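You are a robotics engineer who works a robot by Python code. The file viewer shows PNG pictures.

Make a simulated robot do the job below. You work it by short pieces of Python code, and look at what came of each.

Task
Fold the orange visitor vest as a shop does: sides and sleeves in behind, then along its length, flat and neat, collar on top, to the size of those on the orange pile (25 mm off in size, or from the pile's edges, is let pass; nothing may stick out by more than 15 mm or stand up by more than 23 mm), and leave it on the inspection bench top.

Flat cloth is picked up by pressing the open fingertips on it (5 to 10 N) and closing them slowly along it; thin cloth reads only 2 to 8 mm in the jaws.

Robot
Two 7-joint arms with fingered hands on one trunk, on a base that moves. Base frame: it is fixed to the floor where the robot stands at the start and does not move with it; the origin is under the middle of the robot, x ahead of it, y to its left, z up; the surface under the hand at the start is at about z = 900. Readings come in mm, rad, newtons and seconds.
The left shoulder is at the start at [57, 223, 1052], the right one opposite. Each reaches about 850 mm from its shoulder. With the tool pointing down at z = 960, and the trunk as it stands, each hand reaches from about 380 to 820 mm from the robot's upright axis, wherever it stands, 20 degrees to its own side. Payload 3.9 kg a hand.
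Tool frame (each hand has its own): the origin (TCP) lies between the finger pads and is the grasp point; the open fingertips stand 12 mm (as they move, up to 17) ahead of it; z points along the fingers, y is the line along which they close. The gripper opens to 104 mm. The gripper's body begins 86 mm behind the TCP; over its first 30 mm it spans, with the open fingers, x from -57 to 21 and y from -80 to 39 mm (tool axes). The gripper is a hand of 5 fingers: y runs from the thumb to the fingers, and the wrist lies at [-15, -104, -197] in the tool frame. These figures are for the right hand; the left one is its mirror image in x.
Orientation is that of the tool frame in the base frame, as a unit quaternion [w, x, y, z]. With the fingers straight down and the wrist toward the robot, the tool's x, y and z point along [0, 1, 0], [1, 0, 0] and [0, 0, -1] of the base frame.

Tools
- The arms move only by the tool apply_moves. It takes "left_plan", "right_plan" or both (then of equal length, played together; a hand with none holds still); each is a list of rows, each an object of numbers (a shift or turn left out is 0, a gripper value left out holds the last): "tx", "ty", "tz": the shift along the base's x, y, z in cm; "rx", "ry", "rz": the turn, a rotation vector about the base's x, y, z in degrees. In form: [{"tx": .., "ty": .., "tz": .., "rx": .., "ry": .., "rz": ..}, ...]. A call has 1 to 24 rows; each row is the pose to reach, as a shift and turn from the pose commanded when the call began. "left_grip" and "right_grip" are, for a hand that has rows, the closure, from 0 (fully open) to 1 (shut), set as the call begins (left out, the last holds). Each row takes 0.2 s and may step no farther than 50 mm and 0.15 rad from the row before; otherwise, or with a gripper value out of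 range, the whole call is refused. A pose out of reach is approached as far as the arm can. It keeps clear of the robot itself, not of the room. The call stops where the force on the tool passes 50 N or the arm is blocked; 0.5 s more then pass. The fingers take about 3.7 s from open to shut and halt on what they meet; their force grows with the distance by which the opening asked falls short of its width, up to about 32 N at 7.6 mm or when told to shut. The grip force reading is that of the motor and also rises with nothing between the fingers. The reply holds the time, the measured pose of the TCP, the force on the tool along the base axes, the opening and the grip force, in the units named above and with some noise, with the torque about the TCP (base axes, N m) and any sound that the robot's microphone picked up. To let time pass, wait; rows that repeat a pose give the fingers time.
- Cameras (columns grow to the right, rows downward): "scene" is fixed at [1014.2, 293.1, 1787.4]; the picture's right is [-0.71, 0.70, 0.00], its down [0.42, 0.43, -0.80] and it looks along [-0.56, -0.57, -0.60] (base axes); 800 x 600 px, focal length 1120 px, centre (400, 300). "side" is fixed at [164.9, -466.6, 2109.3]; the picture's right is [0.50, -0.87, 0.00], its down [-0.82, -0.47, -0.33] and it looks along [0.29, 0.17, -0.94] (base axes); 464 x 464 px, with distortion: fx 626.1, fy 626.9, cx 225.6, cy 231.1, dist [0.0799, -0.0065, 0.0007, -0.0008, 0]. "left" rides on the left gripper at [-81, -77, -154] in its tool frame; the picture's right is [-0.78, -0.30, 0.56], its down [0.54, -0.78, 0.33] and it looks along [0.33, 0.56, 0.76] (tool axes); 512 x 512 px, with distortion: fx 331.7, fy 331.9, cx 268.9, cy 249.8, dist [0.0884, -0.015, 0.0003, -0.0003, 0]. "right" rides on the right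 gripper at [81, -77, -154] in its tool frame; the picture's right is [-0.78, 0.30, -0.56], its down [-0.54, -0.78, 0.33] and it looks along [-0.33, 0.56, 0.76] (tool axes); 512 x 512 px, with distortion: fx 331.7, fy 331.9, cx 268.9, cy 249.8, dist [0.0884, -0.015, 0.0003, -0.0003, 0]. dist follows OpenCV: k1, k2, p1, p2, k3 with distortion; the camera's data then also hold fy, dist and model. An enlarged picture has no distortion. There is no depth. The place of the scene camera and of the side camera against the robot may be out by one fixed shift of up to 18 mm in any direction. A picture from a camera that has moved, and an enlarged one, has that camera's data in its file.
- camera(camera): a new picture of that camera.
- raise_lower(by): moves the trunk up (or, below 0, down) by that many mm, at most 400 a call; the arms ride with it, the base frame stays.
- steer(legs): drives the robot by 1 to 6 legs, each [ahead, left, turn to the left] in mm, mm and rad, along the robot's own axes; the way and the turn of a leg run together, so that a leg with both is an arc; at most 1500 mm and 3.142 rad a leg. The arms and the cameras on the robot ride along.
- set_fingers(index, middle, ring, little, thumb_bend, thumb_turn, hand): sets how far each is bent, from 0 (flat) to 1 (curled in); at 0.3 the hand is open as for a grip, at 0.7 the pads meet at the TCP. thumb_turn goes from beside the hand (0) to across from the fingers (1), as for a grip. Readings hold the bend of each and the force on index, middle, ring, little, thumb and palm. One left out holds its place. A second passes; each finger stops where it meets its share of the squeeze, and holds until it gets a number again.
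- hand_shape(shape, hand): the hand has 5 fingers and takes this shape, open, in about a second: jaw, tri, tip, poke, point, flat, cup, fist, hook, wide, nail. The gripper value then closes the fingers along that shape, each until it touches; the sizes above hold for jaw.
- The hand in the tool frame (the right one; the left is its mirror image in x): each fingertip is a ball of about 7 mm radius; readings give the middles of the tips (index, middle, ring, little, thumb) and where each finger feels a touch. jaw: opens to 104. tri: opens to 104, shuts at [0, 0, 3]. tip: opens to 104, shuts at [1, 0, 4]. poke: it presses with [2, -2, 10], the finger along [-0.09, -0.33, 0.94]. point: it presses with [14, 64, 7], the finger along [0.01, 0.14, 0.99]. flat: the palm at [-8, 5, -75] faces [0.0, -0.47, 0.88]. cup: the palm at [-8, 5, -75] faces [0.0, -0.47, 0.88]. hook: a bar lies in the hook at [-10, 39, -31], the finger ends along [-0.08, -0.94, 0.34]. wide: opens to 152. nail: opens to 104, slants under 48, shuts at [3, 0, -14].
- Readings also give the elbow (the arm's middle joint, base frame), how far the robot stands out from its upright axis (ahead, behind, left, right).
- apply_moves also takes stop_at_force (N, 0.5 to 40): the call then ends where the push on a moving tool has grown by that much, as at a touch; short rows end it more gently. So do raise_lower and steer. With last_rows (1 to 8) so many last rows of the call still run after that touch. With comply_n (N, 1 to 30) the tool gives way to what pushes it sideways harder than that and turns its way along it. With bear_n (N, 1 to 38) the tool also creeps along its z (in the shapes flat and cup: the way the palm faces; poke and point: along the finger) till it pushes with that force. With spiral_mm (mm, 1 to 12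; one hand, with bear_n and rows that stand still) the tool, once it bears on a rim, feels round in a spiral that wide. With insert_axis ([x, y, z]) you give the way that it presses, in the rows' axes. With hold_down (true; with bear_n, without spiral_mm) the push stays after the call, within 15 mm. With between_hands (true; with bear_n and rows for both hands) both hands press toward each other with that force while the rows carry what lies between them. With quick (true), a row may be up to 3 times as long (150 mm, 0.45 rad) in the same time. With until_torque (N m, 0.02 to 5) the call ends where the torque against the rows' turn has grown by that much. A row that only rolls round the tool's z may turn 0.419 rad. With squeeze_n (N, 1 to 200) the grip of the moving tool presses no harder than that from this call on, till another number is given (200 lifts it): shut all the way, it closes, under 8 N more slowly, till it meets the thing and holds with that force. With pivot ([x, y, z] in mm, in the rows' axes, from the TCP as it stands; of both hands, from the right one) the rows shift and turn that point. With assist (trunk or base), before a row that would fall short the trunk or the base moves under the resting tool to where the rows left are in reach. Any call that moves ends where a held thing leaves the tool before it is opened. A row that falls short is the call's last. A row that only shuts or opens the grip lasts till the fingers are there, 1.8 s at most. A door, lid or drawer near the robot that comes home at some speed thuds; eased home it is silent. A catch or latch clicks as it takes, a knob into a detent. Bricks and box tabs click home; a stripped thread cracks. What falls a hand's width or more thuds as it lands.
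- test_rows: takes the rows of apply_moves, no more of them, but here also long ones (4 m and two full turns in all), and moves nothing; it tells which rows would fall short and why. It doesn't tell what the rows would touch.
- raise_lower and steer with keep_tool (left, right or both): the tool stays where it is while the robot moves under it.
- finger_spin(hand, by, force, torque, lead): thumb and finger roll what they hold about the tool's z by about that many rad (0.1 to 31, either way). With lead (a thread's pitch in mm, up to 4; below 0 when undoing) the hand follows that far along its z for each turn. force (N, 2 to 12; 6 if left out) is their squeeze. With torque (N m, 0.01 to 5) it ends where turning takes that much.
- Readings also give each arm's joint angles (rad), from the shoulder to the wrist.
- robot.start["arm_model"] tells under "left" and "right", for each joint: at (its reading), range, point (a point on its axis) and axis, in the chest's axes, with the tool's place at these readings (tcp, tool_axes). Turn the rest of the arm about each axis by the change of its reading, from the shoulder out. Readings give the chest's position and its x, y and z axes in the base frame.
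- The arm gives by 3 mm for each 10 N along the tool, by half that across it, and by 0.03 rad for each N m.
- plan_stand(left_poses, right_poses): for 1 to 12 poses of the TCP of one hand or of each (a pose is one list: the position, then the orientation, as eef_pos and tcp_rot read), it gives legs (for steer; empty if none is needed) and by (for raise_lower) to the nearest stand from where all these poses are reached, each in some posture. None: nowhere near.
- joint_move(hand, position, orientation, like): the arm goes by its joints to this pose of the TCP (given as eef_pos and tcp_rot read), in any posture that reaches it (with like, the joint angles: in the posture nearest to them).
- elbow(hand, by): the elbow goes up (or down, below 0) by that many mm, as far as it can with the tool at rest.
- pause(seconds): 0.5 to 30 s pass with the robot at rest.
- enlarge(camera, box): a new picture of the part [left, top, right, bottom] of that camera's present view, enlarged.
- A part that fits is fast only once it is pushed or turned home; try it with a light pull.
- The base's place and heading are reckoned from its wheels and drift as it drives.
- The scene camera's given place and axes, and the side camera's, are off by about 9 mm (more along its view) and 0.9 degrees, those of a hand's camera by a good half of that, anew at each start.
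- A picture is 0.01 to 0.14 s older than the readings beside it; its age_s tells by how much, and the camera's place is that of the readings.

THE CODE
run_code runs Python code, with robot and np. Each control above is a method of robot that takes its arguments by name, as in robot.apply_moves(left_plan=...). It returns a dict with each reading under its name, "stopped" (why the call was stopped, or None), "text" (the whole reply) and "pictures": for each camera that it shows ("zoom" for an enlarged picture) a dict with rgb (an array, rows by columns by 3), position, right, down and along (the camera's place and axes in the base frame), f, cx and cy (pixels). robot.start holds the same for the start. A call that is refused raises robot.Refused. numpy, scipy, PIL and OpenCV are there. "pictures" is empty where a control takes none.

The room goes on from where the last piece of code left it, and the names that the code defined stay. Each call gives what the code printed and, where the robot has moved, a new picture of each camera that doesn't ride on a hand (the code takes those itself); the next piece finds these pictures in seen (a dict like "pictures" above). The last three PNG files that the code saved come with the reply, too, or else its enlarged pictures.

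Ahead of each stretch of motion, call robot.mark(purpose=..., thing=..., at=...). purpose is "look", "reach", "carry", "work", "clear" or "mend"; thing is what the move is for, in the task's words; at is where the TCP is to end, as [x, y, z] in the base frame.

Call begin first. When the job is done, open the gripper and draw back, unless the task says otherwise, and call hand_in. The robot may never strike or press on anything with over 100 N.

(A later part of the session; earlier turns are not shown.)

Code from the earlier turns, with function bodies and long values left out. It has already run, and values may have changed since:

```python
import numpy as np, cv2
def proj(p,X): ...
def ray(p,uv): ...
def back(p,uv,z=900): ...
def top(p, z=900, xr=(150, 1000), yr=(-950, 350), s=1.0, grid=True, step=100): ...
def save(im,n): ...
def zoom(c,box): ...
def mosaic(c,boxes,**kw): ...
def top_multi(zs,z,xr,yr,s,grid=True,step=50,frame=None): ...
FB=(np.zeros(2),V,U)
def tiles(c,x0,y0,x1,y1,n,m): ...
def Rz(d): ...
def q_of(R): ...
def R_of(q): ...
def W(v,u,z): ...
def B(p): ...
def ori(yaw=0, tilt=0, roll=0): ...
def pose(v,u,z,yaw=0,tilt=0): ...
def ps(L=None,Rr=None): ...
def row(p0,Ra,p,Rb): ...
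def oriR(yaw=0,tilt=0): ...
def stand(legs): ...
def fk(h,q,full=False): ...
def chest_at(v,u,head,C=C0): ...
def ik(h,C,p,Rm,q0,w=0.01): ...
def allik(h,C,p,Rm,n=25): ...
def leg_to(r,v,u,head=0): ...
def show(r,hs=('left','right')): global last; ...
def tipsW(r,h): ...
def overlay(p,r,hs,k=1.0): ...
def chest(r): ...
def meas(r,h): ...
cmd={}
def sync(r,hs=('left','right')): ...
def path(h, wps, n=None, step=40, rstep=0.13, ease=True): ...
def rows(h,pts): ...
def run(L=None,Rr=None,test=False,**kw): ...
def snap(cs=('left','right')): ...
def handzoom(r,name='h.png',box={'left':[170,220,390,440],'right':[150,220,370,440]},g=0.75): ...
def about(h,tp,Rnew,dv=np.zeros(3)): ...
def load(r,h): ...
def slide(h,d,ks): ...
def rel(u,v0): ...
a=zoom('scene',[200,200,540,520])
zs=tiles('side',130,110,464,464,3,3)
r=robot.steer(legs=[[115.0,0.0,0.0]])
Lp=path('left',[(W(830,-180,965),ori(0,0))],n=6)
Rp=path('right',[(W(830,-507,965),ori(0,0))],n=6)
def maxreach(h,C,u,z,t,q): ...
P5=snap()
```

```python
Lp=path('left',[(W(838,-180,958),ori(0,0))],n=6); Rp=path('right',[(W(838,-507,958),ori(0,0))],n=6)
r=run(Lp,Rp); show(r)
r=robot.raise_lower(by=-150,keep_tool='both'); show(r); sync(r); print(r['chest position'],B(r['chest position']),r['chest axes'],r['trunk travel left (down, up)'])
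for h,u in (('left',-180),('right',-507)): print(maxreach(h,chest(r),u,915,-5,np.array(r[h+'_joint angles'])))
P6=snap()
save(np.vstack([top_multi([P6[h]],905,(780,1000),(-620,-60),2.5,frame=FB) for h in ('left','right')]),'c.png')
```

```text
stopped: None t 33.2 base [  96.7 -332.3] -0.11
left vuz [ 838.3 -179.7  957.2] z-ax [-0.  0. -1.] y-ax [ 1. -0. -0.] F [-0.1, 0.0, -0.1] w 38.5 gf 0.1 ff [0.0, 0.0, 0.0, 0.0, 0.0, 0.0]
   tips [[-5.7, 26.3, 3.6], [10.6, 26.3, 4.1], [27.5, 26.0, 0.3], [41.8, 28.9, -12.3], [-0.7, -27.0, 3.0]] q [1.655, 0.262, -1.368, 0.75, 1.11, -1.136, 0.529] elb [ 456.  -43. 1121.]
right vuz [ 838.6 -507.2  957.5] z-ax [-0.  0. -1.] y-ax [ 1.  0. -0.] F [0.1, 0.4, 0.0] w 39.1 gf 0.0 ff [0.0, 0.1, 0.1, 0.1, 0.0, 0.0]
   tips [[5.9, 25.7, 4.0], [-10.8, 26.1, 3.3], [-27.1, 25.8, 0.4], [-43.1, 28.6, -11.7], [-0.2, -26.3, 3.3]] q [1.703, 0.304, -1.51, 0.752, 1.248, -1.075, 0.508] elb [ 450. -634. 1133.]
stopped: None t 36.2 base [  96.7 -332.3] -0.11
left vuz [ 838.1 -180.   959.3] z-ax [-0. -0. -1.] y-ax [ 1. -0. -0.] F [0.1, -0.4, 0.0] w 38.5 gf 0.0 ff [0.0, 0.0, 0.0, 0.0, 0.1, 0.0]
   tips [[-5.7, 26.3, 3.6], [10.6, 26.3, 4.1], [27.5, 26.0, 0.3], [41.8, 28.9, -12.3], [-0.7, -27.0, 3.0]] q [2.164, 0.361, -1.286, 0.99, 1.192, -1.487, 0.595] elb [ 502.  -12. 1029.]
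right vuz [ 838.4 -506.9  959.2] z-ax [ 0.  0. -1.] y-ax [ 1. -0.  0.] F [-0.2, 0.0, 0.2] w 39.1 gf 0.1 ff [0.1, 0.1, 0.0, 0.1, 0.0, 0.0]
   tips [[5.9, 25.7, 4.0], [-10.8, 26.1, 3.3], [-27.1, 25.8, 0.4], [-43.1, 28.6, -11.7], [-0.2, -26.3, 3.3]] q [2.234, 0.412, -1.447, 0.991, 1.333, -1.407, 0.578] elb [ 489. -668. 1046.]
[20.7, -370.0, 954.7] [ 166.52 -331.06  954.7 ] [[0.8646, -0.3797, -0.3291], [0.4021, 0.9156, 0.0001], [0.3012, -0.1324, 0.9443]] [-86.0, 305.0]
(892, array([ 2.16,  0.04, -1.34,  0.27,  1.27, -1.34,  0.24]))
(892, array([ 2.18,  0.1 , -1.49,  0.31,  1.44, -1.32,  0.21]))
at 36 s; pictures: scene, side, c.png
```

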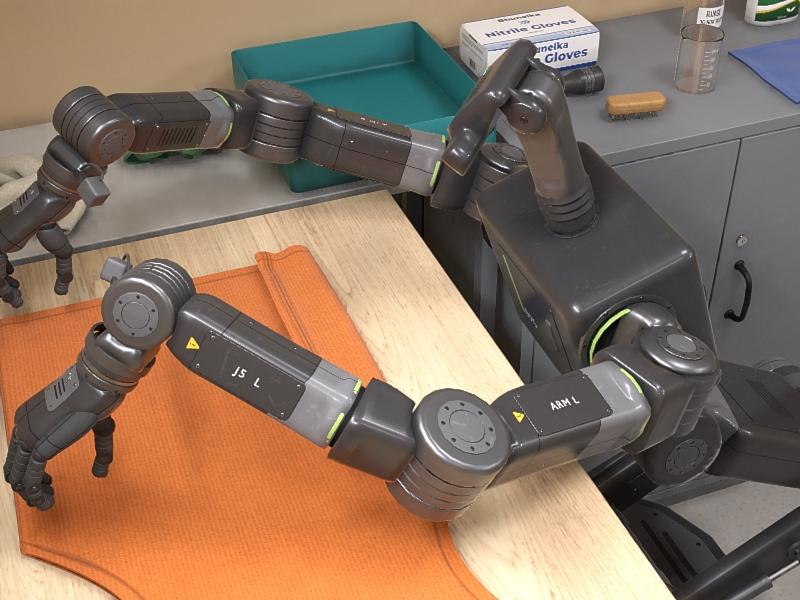

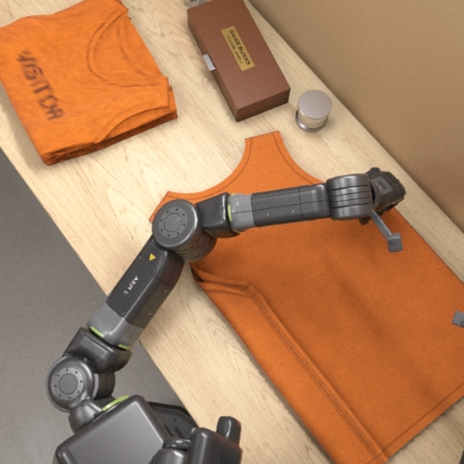

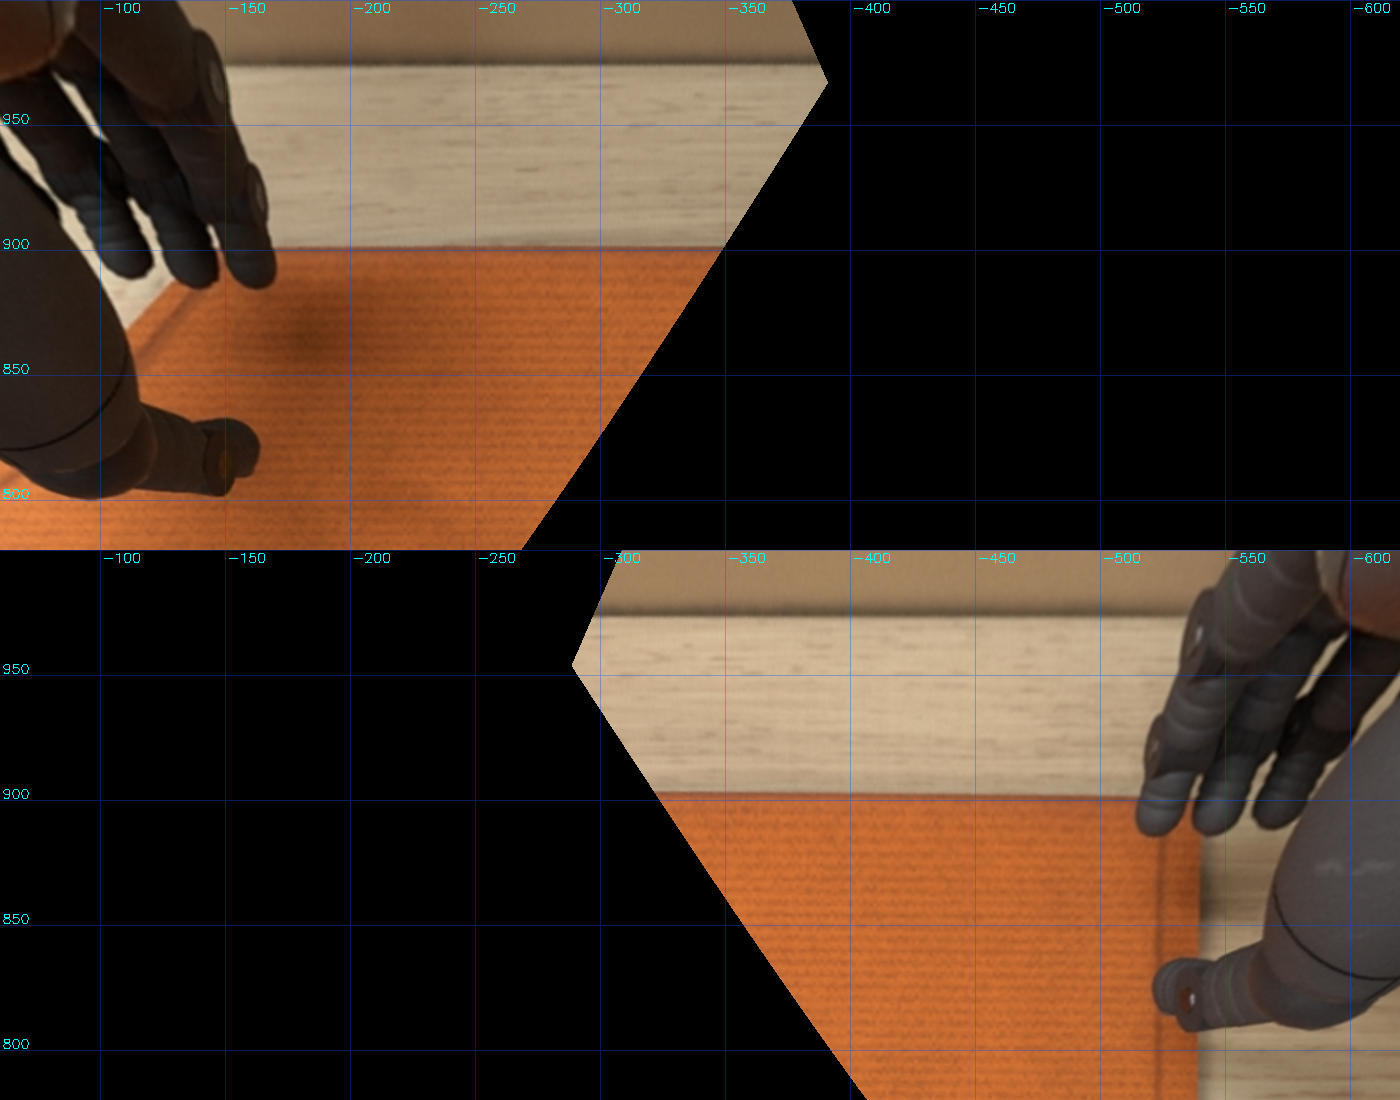

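```python
Lp=path('left',[(W(872,-181,935),ori(0,-4)),(W(881,-182,921),ori(0,-6))],n=6); Rp=path('right',[(W(872,-506,935),ori(0,-4)),(W(881,-505,921),ori(0,-6))],n=6)
t=run(Lp,Rp,test=True)
if 'every row' in t['text']:
    r=run(Lp,Rp); show(r)
    if not r['stopped']:
        r=run([cmd['left']]*6,[cmd['right']]*6,bear_n=7); show(r); print(load(r,'left'),load(r,'right'))
    zz=handzoom(r)
    a=zoom('scene',[340,330,740,600]); save(a['rgb'],'a.png')
```

```text
every row is in reach
left fingertips at the last pose, as now bent (base frame): [[756.0, -534.0, 913.0], [763.0, -518.0, 913.0], [770.0, -504.0, 917.0], [780.0, -491.0, 928.0], [711.0, -507.0, 919.0]]
right fingertips at the last pose, as now bent (base frame): [[632.0, -819.0, 913.0], [626.0, -835.0, 913.0], [620.0, -850.0, 917.0], [616.0, -866.0, 929.0], [582.0, -804.0, 919.0]]
stopped: None t 38.9 base [  96.7 -332.3] -0.11
left vuz [ 882.9 -181.9  919.8] z-ax [-0.1   0.   -0.99] y-ax [ 0.99 -0.   -0.1 ] F [-0.1, -0.3, 0.1] w 38.5 gf 0.0 ff [0.0, 0.0, 0.0, 0.0, 0.0, 0.0]
   tips [[-5.7, 26.3, 3.6], [10.6, 26.3, 4.1], [27.5, 26.0, 0.3], [41.8, 28.9, -12.3], [-0.7, -27.0, 3.0]] q [2.15, 0.105, -1.278, 0.426, 1.21, -1.403, 0.309] elb [ 518.  -94. 1029.]
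right vuz [ 880.5 -505.2  919.4] z-ax [-0.1  -0.   -0.99] y-ax [ 0.99  0.   -0.1 ] F [-0.1, 0.4, -0.2] w 39.1 gf 0.0 ff [0.0, 0.0, 0.0, 0.1, 0.0, 0.0]
   tips [[5.9, 25.7, 4.0], [-10.8, 26.1, 3.3], [-27.1, 25.8, 0.4], [-43.1, 28.6, -11.7], [-0.2, -26.3, 3.3]] q [2.176, 0.161, -1.426, 0.463, 1.36, -1.377, 0.297] elb [ 513. -588. 1034.]
stopped: None t 40.6 base [  96.7 -332.3] -0.11
left vuz [ 881.6 -182.2  914. ] z-ax [-0.09 -0.   -1.  ] y-ax [ 1.    0.   -0.09] F [2.1, -1.8, 8.8] w 37.0 gf 0.1 ff [5.7, 0.1, 0.1, 0.0, 0.0, 0.1]
   tips [[-5.7, 26.3, 3.6], [10.6, 26.3, 4.1], [27.5, 26.0, 0.3], [41.8, 28.9, -12.3], [-0.3, -26.0, 3.3]] q [2.129, 0.134, -1.278, 0.494, 1.199, -1.396, 0.346] elb [ 519.  -84. 1022.]
right vuz [ 879.4 -505.3  913.9] z-ax [-0.1   0.   -0.99] y-ax [ 0.99  0.   -0.1 ] F [1.4, 0.2, 8.7] w 35.5 gf 0.1 ff [2.4, 0.0, 0.0, 0.1, 0.0, 0.0]
   tips [[5.5, 24.7, 4.1], [-10.2, 25.6, 4.3], [-27.1, 25.8, 0.4], [-43.1, 28.6, -11.7], [-0.2, -26.4, 3.0]] q [2.162, 0.185, -1.424, 0.511, 1.351, -1.365, 0.323] elb [ 513. -596. 1029.]
[8.2 1.1 8.8] [11.2 -2.7  8.7]
at 41 s; pictures: scene, side, h.png, a.png
```

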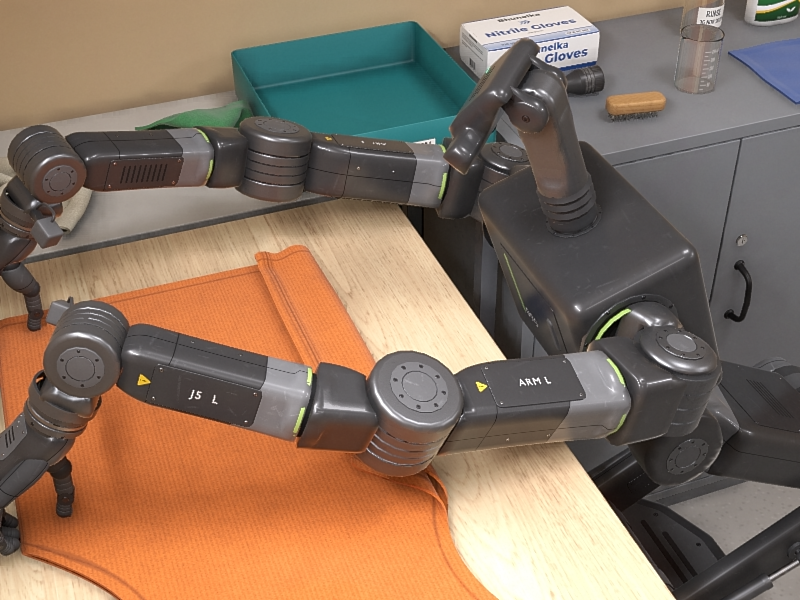

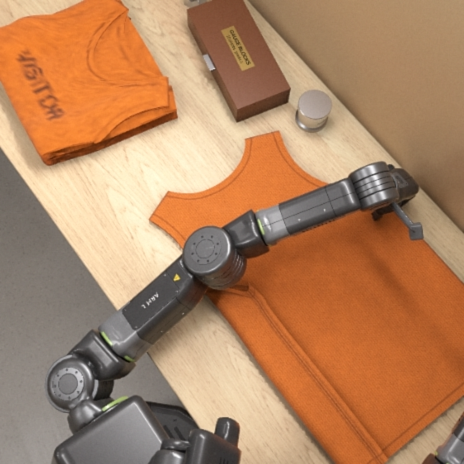

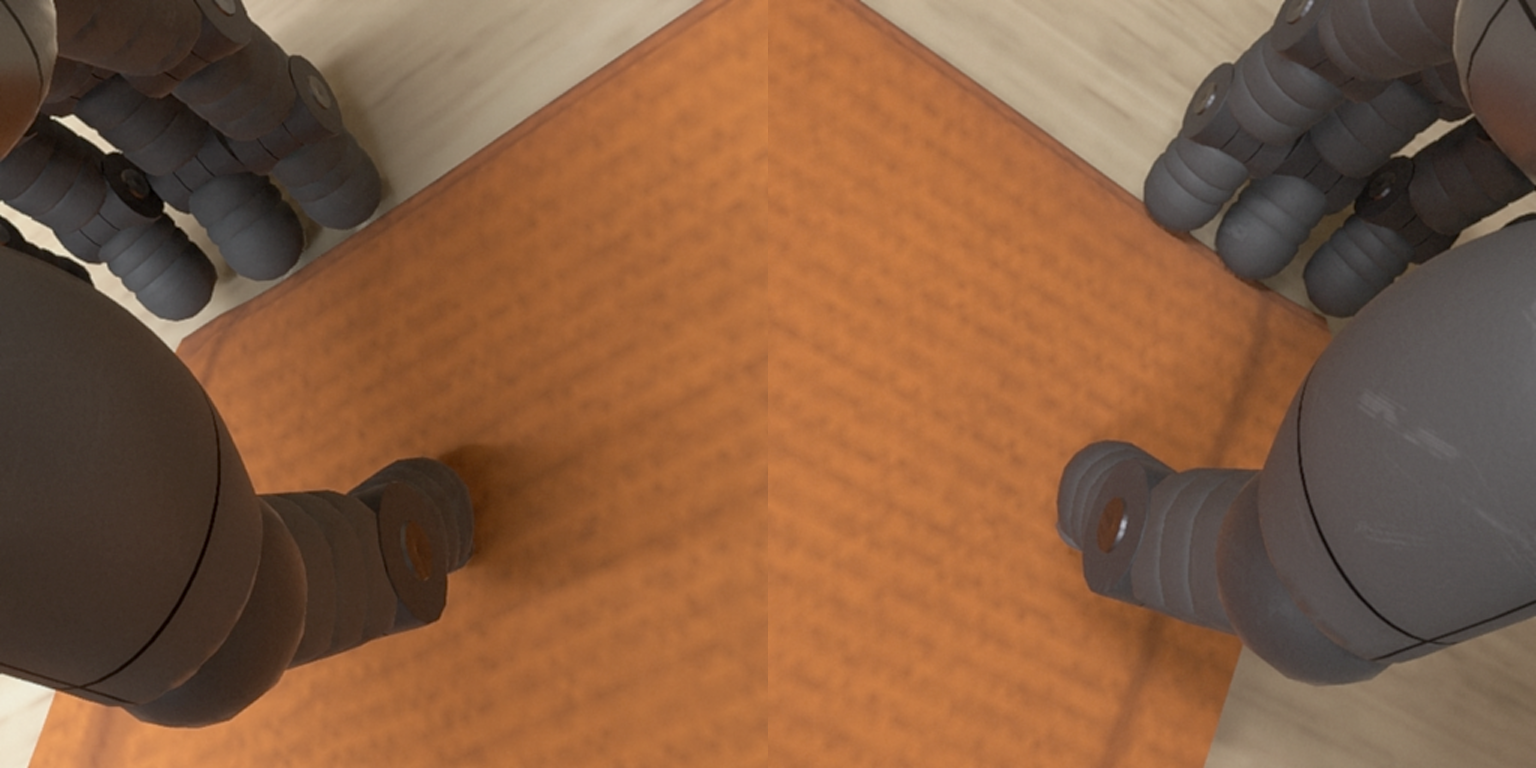

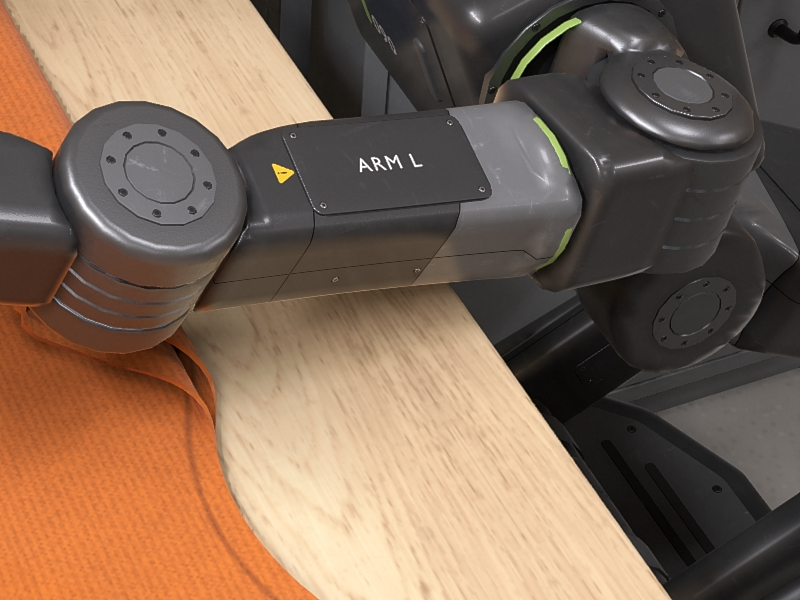

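```python
ks=[0.2,0.4,0.6,0.8,0.95,1,1,1,1,1]
r=run(slide('left',W(-14,0,0.8),ks),slide('right',W(-12.5,0,0.8),ks),bear_n=7,left_grip=1,right_grip=1,squeeze_n=16); show(r); print(load(r,'left'),load(r,'right'))
zz=handzoom(r)
# where the right elbow would go in the fold
C=chest(r); q=np.array(r['right_joint angles'])
for v,z,t in [(860,932,0),(845,949,6),(825,958,12),(795,952,17),(770,939,22),(745,929,25)]:
    q,e,er,pts=ik('right',C,W(v,-507,z),ori(0,t),q); print(v,z,t,q,pts[3].round())
```

```text
stopped: None t 43.2 base [  96.6 -332.2] -0.11
left vuz [ 866.  -182.5  914.6] z-ax [-0.1   0.   -0.99] y-ax [ 0.99 -0.   -0.1 ] F [0.1, -0.1, 6.3] w 0.0 gf 16.3 ff [0.0, 0.1, 0.0, 0.0, 0.0, 0.0]
   tips [[-6.2, 5.4, 5.2], [11.2, 5.6, 5.4], [27.9, 0.6, 1.3], [43.1, 2.1, -11.7], [0.2, -12.8, 3.7]] q [2.114, 0.213, -1.276, 0.668, 1.192, -1.447, 0.431] elb [ 517.  -59. 1016.]
right vuz [ 865.4 -506.4  914.6] z-ax [-0.1   0.   -0.99] y-ax [ 0.99  0.   -0.1 ] F [-0.7, -0.7, 7.4] w 0.0 gf 16.2 ff [0.0, 0.0, 0.0, 0.1, 0.1, 0.0]
   tips [[8.3, 4.1, 4.6], [-12.2, 3.4, 4.5], [-27.9, 0.3, 0.9], [-43.5, 1.4, -12.0], [2.1, -14.0, 3.9]] q [2.159, 0.258, -1.422, 0.667, 1.342, -1.396, 0.403] elb [ 510. -620. 1027.]
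[-21.7   6.1   6.3] [-16.5  -2.7   7.4]
860 932 0 [ 2.17  0.37 -1.42  0.89  1.29 -1.35  0.52] [ 502. -653. 1027.]
845 949 6 [ 2.18  0.48 -1.42  1.12  1.22 -1.32  0.66] [ 489. -685. 1028.]
825 958 12 [ 2.18  0.58 -1.42  1.35  1.13 -1.3   0.79] [ 474. -716. 1024.]
795 952 17 [ 2.16  0.69 -1.42  1.6   1.03 -1.3   0.94] [ 456. -745. 1015.]
770 939 22 [ 2.13  0.77 -1.42  1.8   0.91 -1.3   1.08] [ 441. -768. 1002.]
745 929 25 [ 2.12  0.84 -1.44  1.95  0.83 -1.31  1.18] [ 428. -783.  996.]
at 43 s; pictures: scene, side, h.png
```

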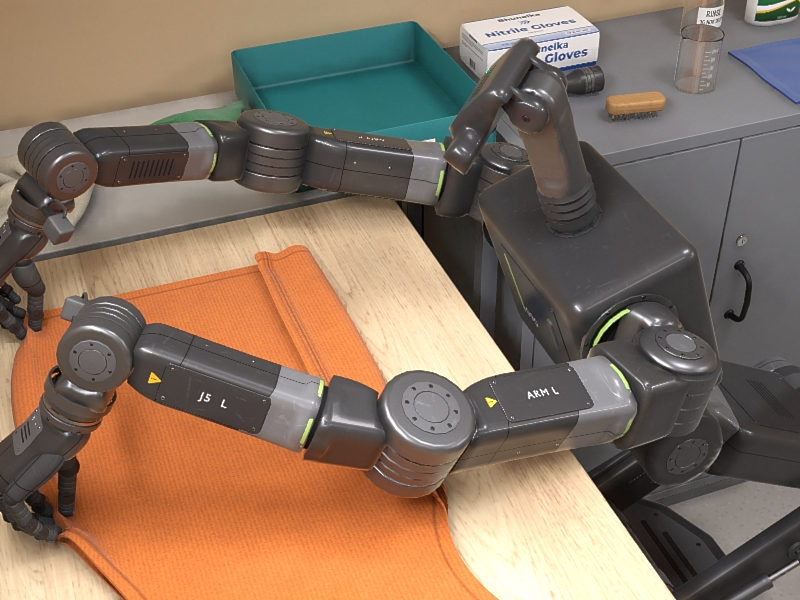

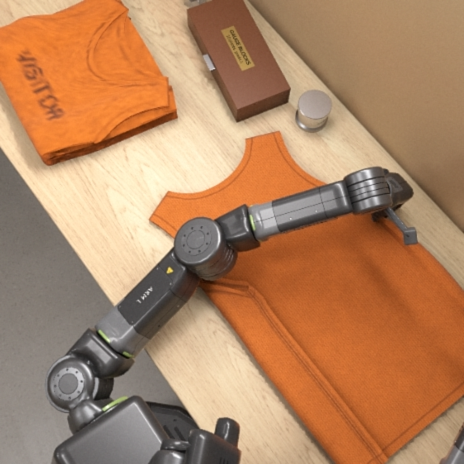

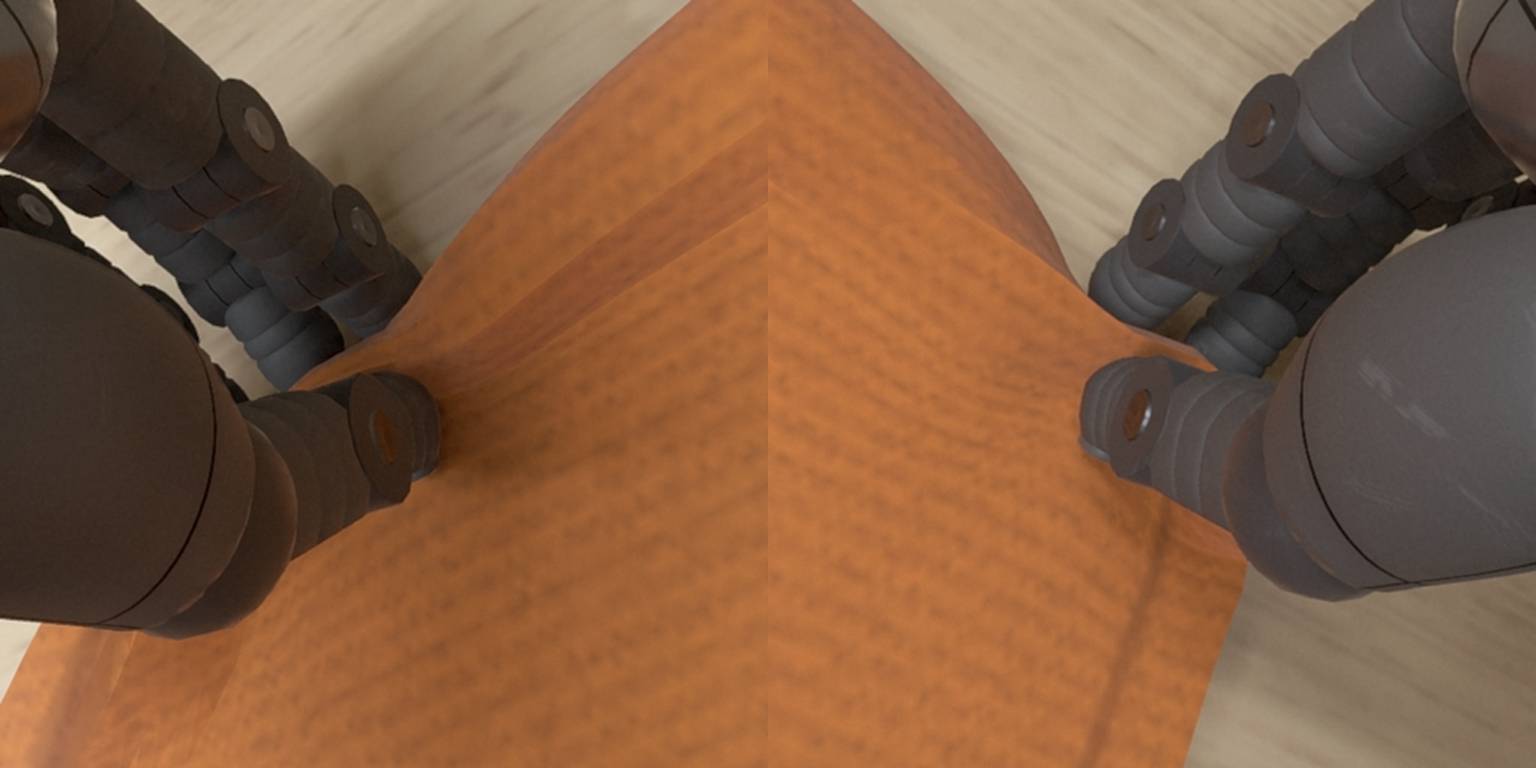

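```python
robot.mark(purpose='work',thing='orange visitor vest, fold far side in',at=[float(a) for a in W(750,-182,928)])
Lp=path('left',[(W(863,-182,928),ori(0,-5))],n=3); Rp=path('right',[(W(863,-507,928),ori(0,-5))],n=3)
r=run(Lp,Rp); show(r)
r=robot.raise_lower(by=80,keep_tool='both'); show(r); sync(r); print(B(r['chest position']),r['trunk travel left (down, up)'])
zz=handzoom(r,box={'left':[130,170,450,490],'right':[90,170,410,490]})
C=chest(r); q=np.array(r['right_joint angles'])
for v,z,t in [(860,932,0),(845,949,6),(825,958,12),(795,952,17),(770,939,22),(745,929,25)]:
    q,e,er,pts=ik('right',C,W(v,-507,z),ori(0,t),q); print(v,z,t,q,pts[3].round())
```

```text
stopped: None t 45.4 base [  96.7 -332.3] -0.11
left vuz [ 863.3 -181.5  924. ] z-ax [-0.09 -0.   -1.  ] y-ax [ 1.   -0.   -0.09] F [-0.1, -0.4, 0.2] w 0.0 gf 15.8 ff [0.0, 0.1, 0.1, 0.1, 0.1, 0.1]
   tips [[-6.2, 5.4, 5.2], [11.2, 5.6, 5.4], [28.9, 0.2, 1.2], [43.1, 2.1, -11.7], [0.2, -12.8, 3.7]] q [2.126, 0.229, -1.267, 0.702, 1.192, -1.464, 0.445] elb [ 515.  -53. 1020.]
right vuz [ 864.9 -505.5  924.5] z-ax [-0.09  0.   -1.  ] y-ax [ 1.    0.   -0.09] F [0.1, 0.4, 0.0] w 0.0 gf 16.2 ff [0.1, 0.0, 0.0, 0.0, 0.0, 0.0]
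   tips [[9.4, 5.2, 4.8], [-12.2, 3.4, 4.5], [-27.9, 0.3, 0.9], [-43.5, 1.4, -12.0], [2.4, -11.3, 4.3]] q [2.173, 0.272, -1.415, 0.698, 1.335, -1.405, 0.421] elb [ 507. -625. 1032.]
stopped: None t 47.4 base [  96.7 -332.2] -0.11
left vuz [ 864.2 -181.3  922.3] z-ax [-0.09 -0.   -1.  ] y-ax [ 1.   -0.   -0.09] F [-0.1, -0.4, 0.1] w 0.0 gf 16.2 ff [0.0, 0.0, 0.0, 0.0, 0.0, 0.0]
   tips [[-6.2, 5.4, 5.2], [11.2, 5.6, 5.4], [28.9, 0.2, 1.2], [43.1, 2.1, -11.7], [0.2, -12.8, 3.7]] q [1.848, 0.119, -1.321, 0.449, 1.197, -1.243, 0.335] elb [ 486.  -90. 1076.]
right vuz [ 866.4 -505.7  923. ] z-ax [-0.1  -0.   -0.99] y-ax [ 1.   0.  -0.1] F [0.1, 0.5, 0.0] w 0.0 gf 15.8 ff [0.0, 0.1, 0.1, 0.0, 0.1, 0.0]
   tips [[9.4, 5.2, 4.8], [-12.2, 3.4, 4.5], [-27.9, 0.3, 0.9], [-43.5, 1.4, -12.0], [2.4, -11.3, 4.3]] q [1.88, 0.136, -1.457, 0.408, 1.349, -1.203, 0.284] elb [ 484. -580. 1084.]
[ 124.92 -330.94 1046.4 ] [-166.0, 225.0]
860 932 0 [ 1.87  0.31 -1.48  0.76  1.27 -1.16  0.49] [ 478. -633. 1079.]
845 949 6 [ 1.89  0.44 -1.49  1.04  1.16 -1.13  0.67] [ 464. -675. 1081.]
825 958 12 [ 1.89  0.56 -1.5   1.29  1.04 -1.11  0.84] [ 448. -708. 1079.]
795 952 17 [ 1.86  0.67 -1.5   1.54  0.89 -1.12  1.01] [ 430. -739. 1069.]
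770 939 22 [ 1.81  0.75 -1.51  1.73  0.72 -1.13  1.16] [ 415. -761. 1055.]
745 929 25 [ 1.77  0.81 -1.51  1.87  0.6  -1.16  1.26] [ 402. -776. 1045.]
at 47 s; pictures: scene, side, h.png
```

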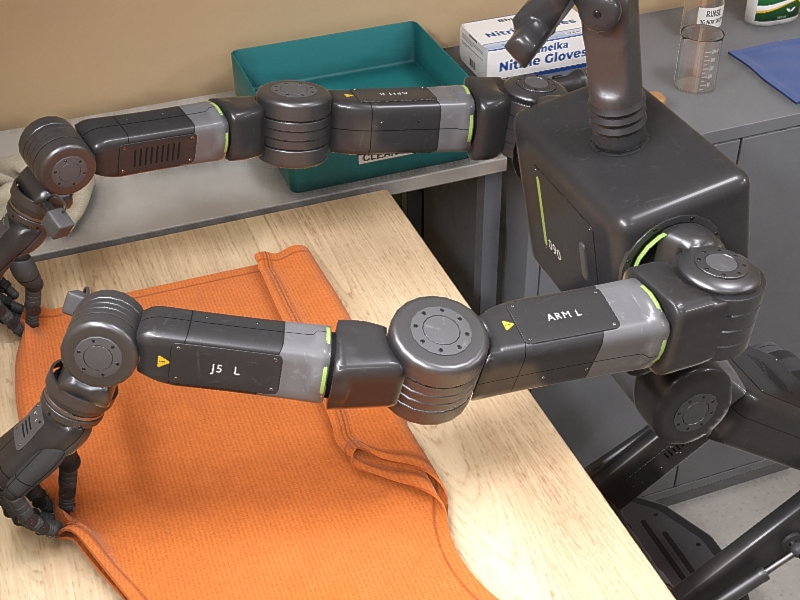

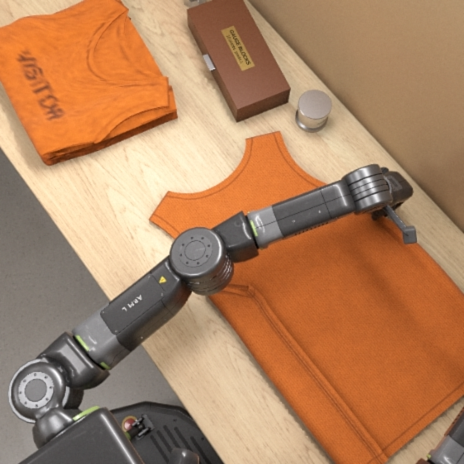

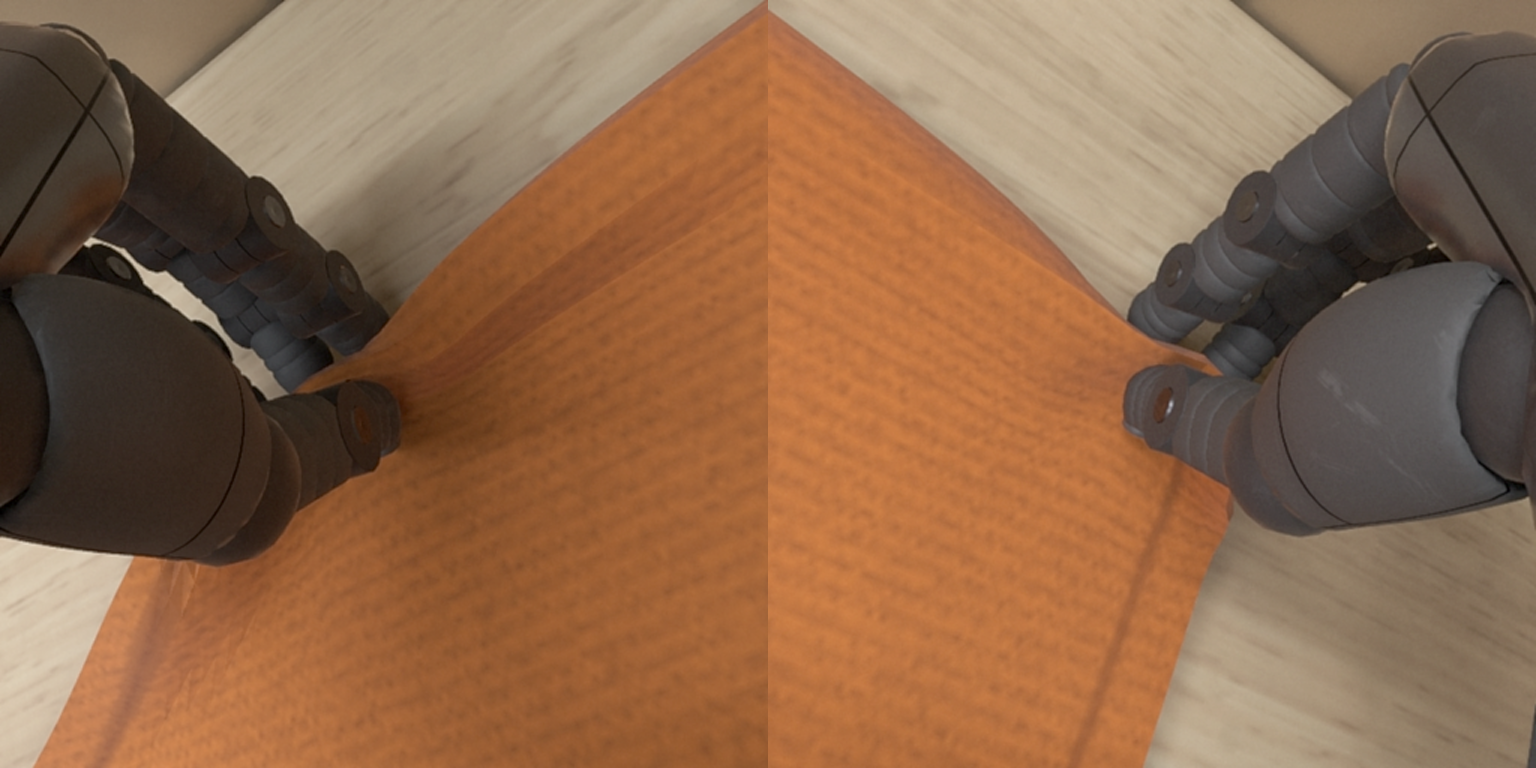

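```python
Lp=path('left',[(W(860,-181,935),ori(0,-3)),(W(846,-180.5,950),ori(0,3)),(W(826,-180,957),ori(0,8))],n=6)
Rp=path('right',[(W(861,-506.5,935),ori(0,-3)),(W(846,-507,950),ori(0,3)),(W(826,-507.5,957),ori(0,8))],n=6)
r=run(Lp,Rp); show(r)
r=robot.raise_lower(by=70,keep_tool='both'); show(r); sync(r); print(B(r['chest position']),r['trunk travel left (down, up)'])
zz=handzoom(r,box={'left':[130,170,450,490],'right':[90,170,410,490]})
a=zoom('scene',[0,280,330,600]); save(a['rgb'],'a.png')
C=chest(r); q=np.array(r['right_joint angles'])
for v,z,t in [(795,952,15),(770,939,20),(745,929,24)]:
    q,e,er,pts=ik('right',C,W(v,-507,z),ori(0,t),q); print(v,z,t,q,pts[3].round())
```

```text
stopped: None t 49.8 base [  96.7 -332.3] -0.11
left vuz [ 824.8 -179.8  959.6] z-ax [ 0.14  0.   -0.99] y-ax [0.99 0.01 0.14] F [-0.1, -0.7, -0.1] w 0.0 gf 16.0 ff [0.0, 0.0, 0.1, 0.0, 0.1, 0.0]
   tips [[-6.2, 5.4, 5.2], [10.9, 6.3, 6.5], [28.9, 0.2, 1.2], [43.1, 2.1, -11.7], [0.2, -12.1, 3.5]] q [1.824, 0.463, -1.349, 1.206, 1.0, -1.244, 0.775] elb [ 461.   20. 1066.]
right vuz [ 824.9 -507.7  959.3] z-ax [ 0.14  0.   -0.99] y-ax [ 0.99 -0.    0.14] F [0.2, 0.6, -0.1] w 0.0 gf 15.7 ff [0.0, 0.0, 0.1, 0.1, 0.0, 0.0]
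   tips [[9.4, 5.2, 4.8], [-12.0, 3.0, 5.5], [-27.9, 0.3, 0.9], [-43.5, 1.4, -12.0], [1.9, -11.4, 4.6]] q [1.908, 0.513, -1.503, 1.208, 1.119, -1.154, 0.77] elb [ 450. -699. 1087.]
stopped: None t 52.0 base [  96.7 -332.3] -0.11
left vuz [ 824.8 -179.6  958.1] z-ax [ 0.14  0.   -0.99] y-ax [0.99 0.01 0.14] F [-0.1, -0.8, -0.1] w 0.0 gf 15.9 ff [0.0, 0.1, 0.0, 0.0, 0.0, 0.0]
   tips [[-6.2, 5.4, 5.2], [10.9, 6.3, 6.5], [28.9, 0.2, 1.2], [43.1, 2.1, -11.7], [0.2, -12.1, 3.5]] q [1.632, 0.419, -1.428, 1.093, 0.958, -1.073, 0.787] elb [ 442.    7. 1111.]
right vuz [ 824.8 -507.4  958.3] z-ax [ 0.14  0.   -0.99] y-ax [ 0.99 -0.    0.14] F [0.1, 0.7, 0.3] w 0.0 gf 16.0 ff [0.0, 0.0, 0.0, 0.1, 0.0, 0.1]
   tips [[9.4, 5.2, 4.8], [-12.0, 3.0, 5.5], [-27.9, 0.3, 0.9], [-43.5, 1.4, -12.0], [1.9, -11.4, 4.6]] q [1.714, 0.463, -1.593, 1.096, 1.086, -0.981, 0.787] elb [ 434. -684. 1133.]
[  97.33 -330.94 1119.7 ] [-236.0, 155.0]
795 952 15 [ 1.67  0.6  -1.59  1.4   0.84 -0.97  1.04] [ 416. -722. 1120.]
770 939 20 [ 1.62  0.69 -1.59  1.59  0.63 -0.99  1.21] [ 400. -745. 1105.]
745 929 24 [ 1.56  0.75 -1.59  1.74  0.46 -1.03  1.33] [ 386. -762. 1091.]
at 52 s; pictures: scene, side, h.png, a.png
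```

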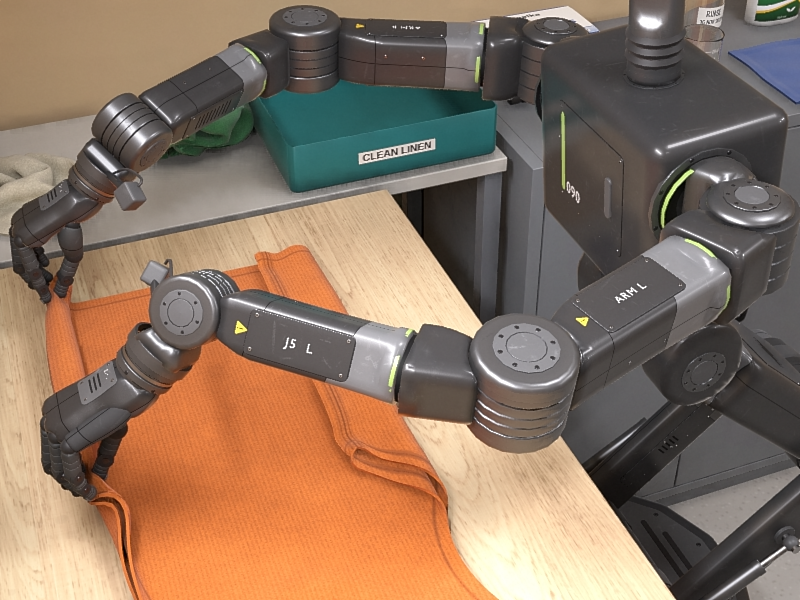

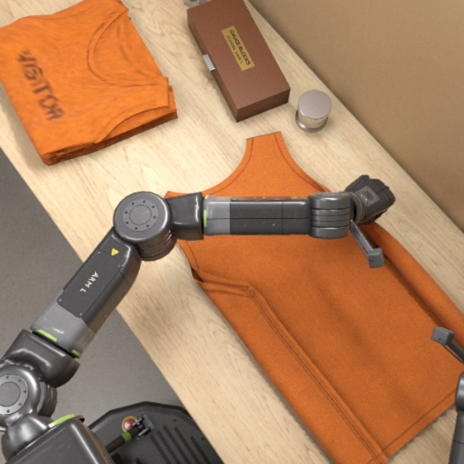

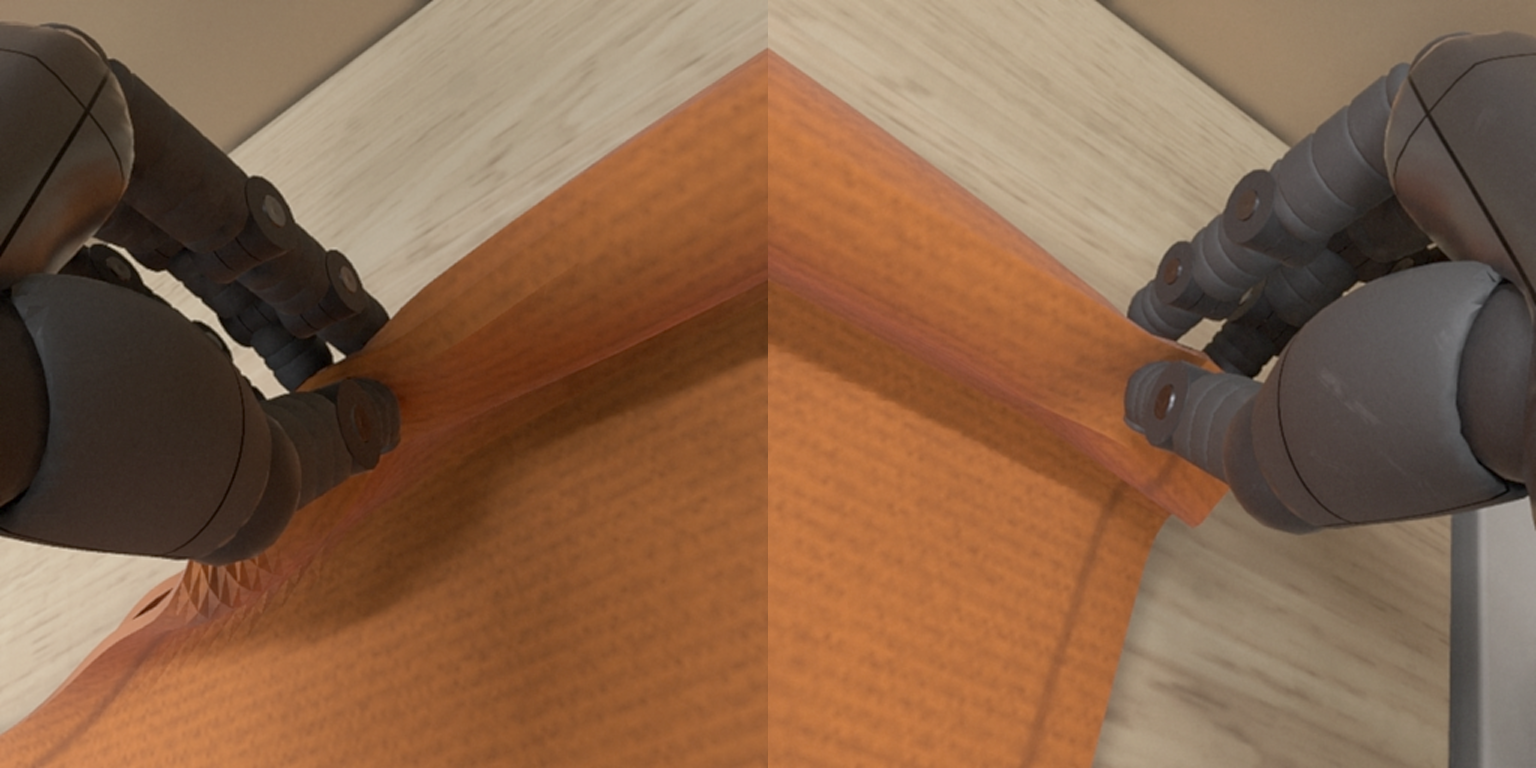

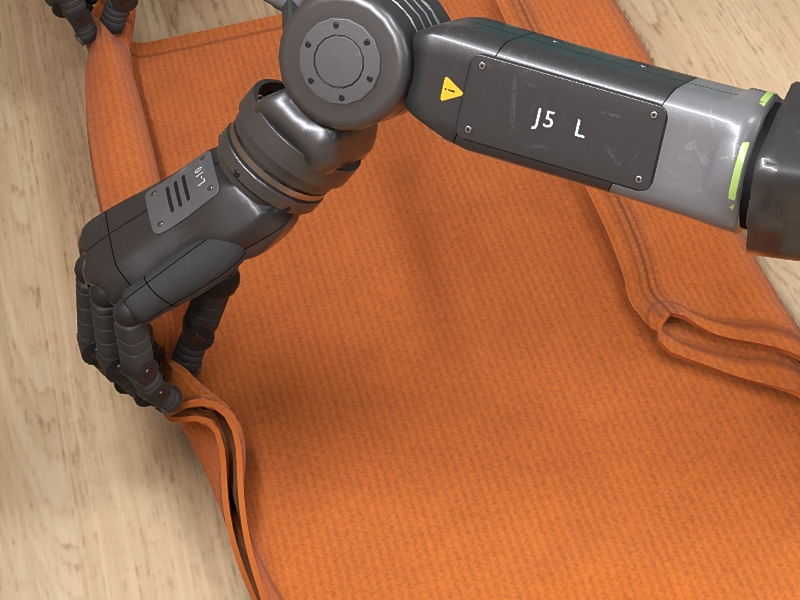

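```python
Lp=path('left',[(W(808,-180,951),ori(0,18)),(W(794,-180,940),ori(0,28)),(W(785,-180,929),ori(0,35))],n=8)
Rp=path('right',[(W(808,-507.5,951),ori(0,18)),(W(794,-507.5,940),ori(0,28)),(W(785,-507.5,929),ori(0,35))],n=8)
q=np.array(r['right_joint angles'])
for p,Rm in Rp: q,e,er,pts=ik('right',C,p,Rm,q); print(pts[3].round(),end=' ')
t=run(Lp,Rp,test=True)
def sidetop(name='c.png',z=908,xr=(440,940),yr=(-600,160),s=1.6):
    zs=tiles('side',130,110,464,464,3,3)
    im=top_multi(zs+[robot.camera(camera='side')['pictures']['side']],z,xr,yr,s,frame=FB); save(im,name); return zs
if 'every row' in t['text'] and pts[3][2]>1055:
    r=run(Lp,Rp); show(r)
    zz=handzoom(r,box={'left':[130,120,472,462],'right':[70,120,412,462]})
    a=zoom('scene',[0,260,340,600]); save(a['rgb'],'a.png')
    zs=sidetop()
```

```text
[ 431. -693. 1129.] [ 425. -706. 1125.] [ 418. -718. 1118.] [ 412. -729. 1109.] [ 406. -737. 1099.] [ 400. -744. 1087.] [ 395. -748. 1077.] [ 392. -751. 1071.] every row is in reach
left fingertips at the last pose, as now bent (base frame): [[652.0, -487.0, 929.0], [660.0, -472.0, 928.0], [660.0, -453.0, 929.0], [660.0, -437.0, 941.0], [641.0, -475.0, 920.0]]
right fingertips at the last pose, as now bent (base frame): [[527.0, -773.0, 928.0], [518.0, -792.0, 926.0], [507.0, -804.0, 929.0], [495.0, -816.0, 940.0], [512.0, -774.0, 920.0]]
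stopped: None t 54.3 base [  96.7 -332.3] -0.11
left vuz [ 784.7 -180.5  931.3] z-ax [ 0.57 -0.   -0.82] y-ax [ 0.82 -0.    0.57] F [0.8, -0.6, 1.7] w 0.0 gf 16.4 ff [0.0, 0.1, 0.1, 0.0, 0.0, 0.1]
   tips [[-6.5, 7.4, 4.7], [11.0, 7.4, 6.2], [28.2, 0.7, 1.4], [43.1, 2.1, -11.7], [0.1, -11.5, 2.9]] q [1.398, 0.653, -1.463, 1.632, 0.14, -0.991, 1.408] elb [ 399.   74. 1050.]
right vuz [ 784.9 -507.5  931.1] z-ax [ 0.57  0.   -0.82] y-ax [ 0.82 -0.    0.57] F [0.6, 0.6, 1.7] w 0.0 gf 15.7 ff [0.0, 0.0, 0.1, 0.0, 0.0, 0.0]
   tips [[9.4, 6.3, 5.5], [-11.8, 3.6, 5.8], [-27.9, 0.3, 0.9], [-43.5, 1.4, -12.0], [1.5, -9.7, 3.0]] q [1.497, 0.707, -1.602, 1.635, 0.162, -0.927, 1.499] elb [ 391. -753. 1075.]
at 54 s; pictures: scene, side, h.png, a.png, c.png
```

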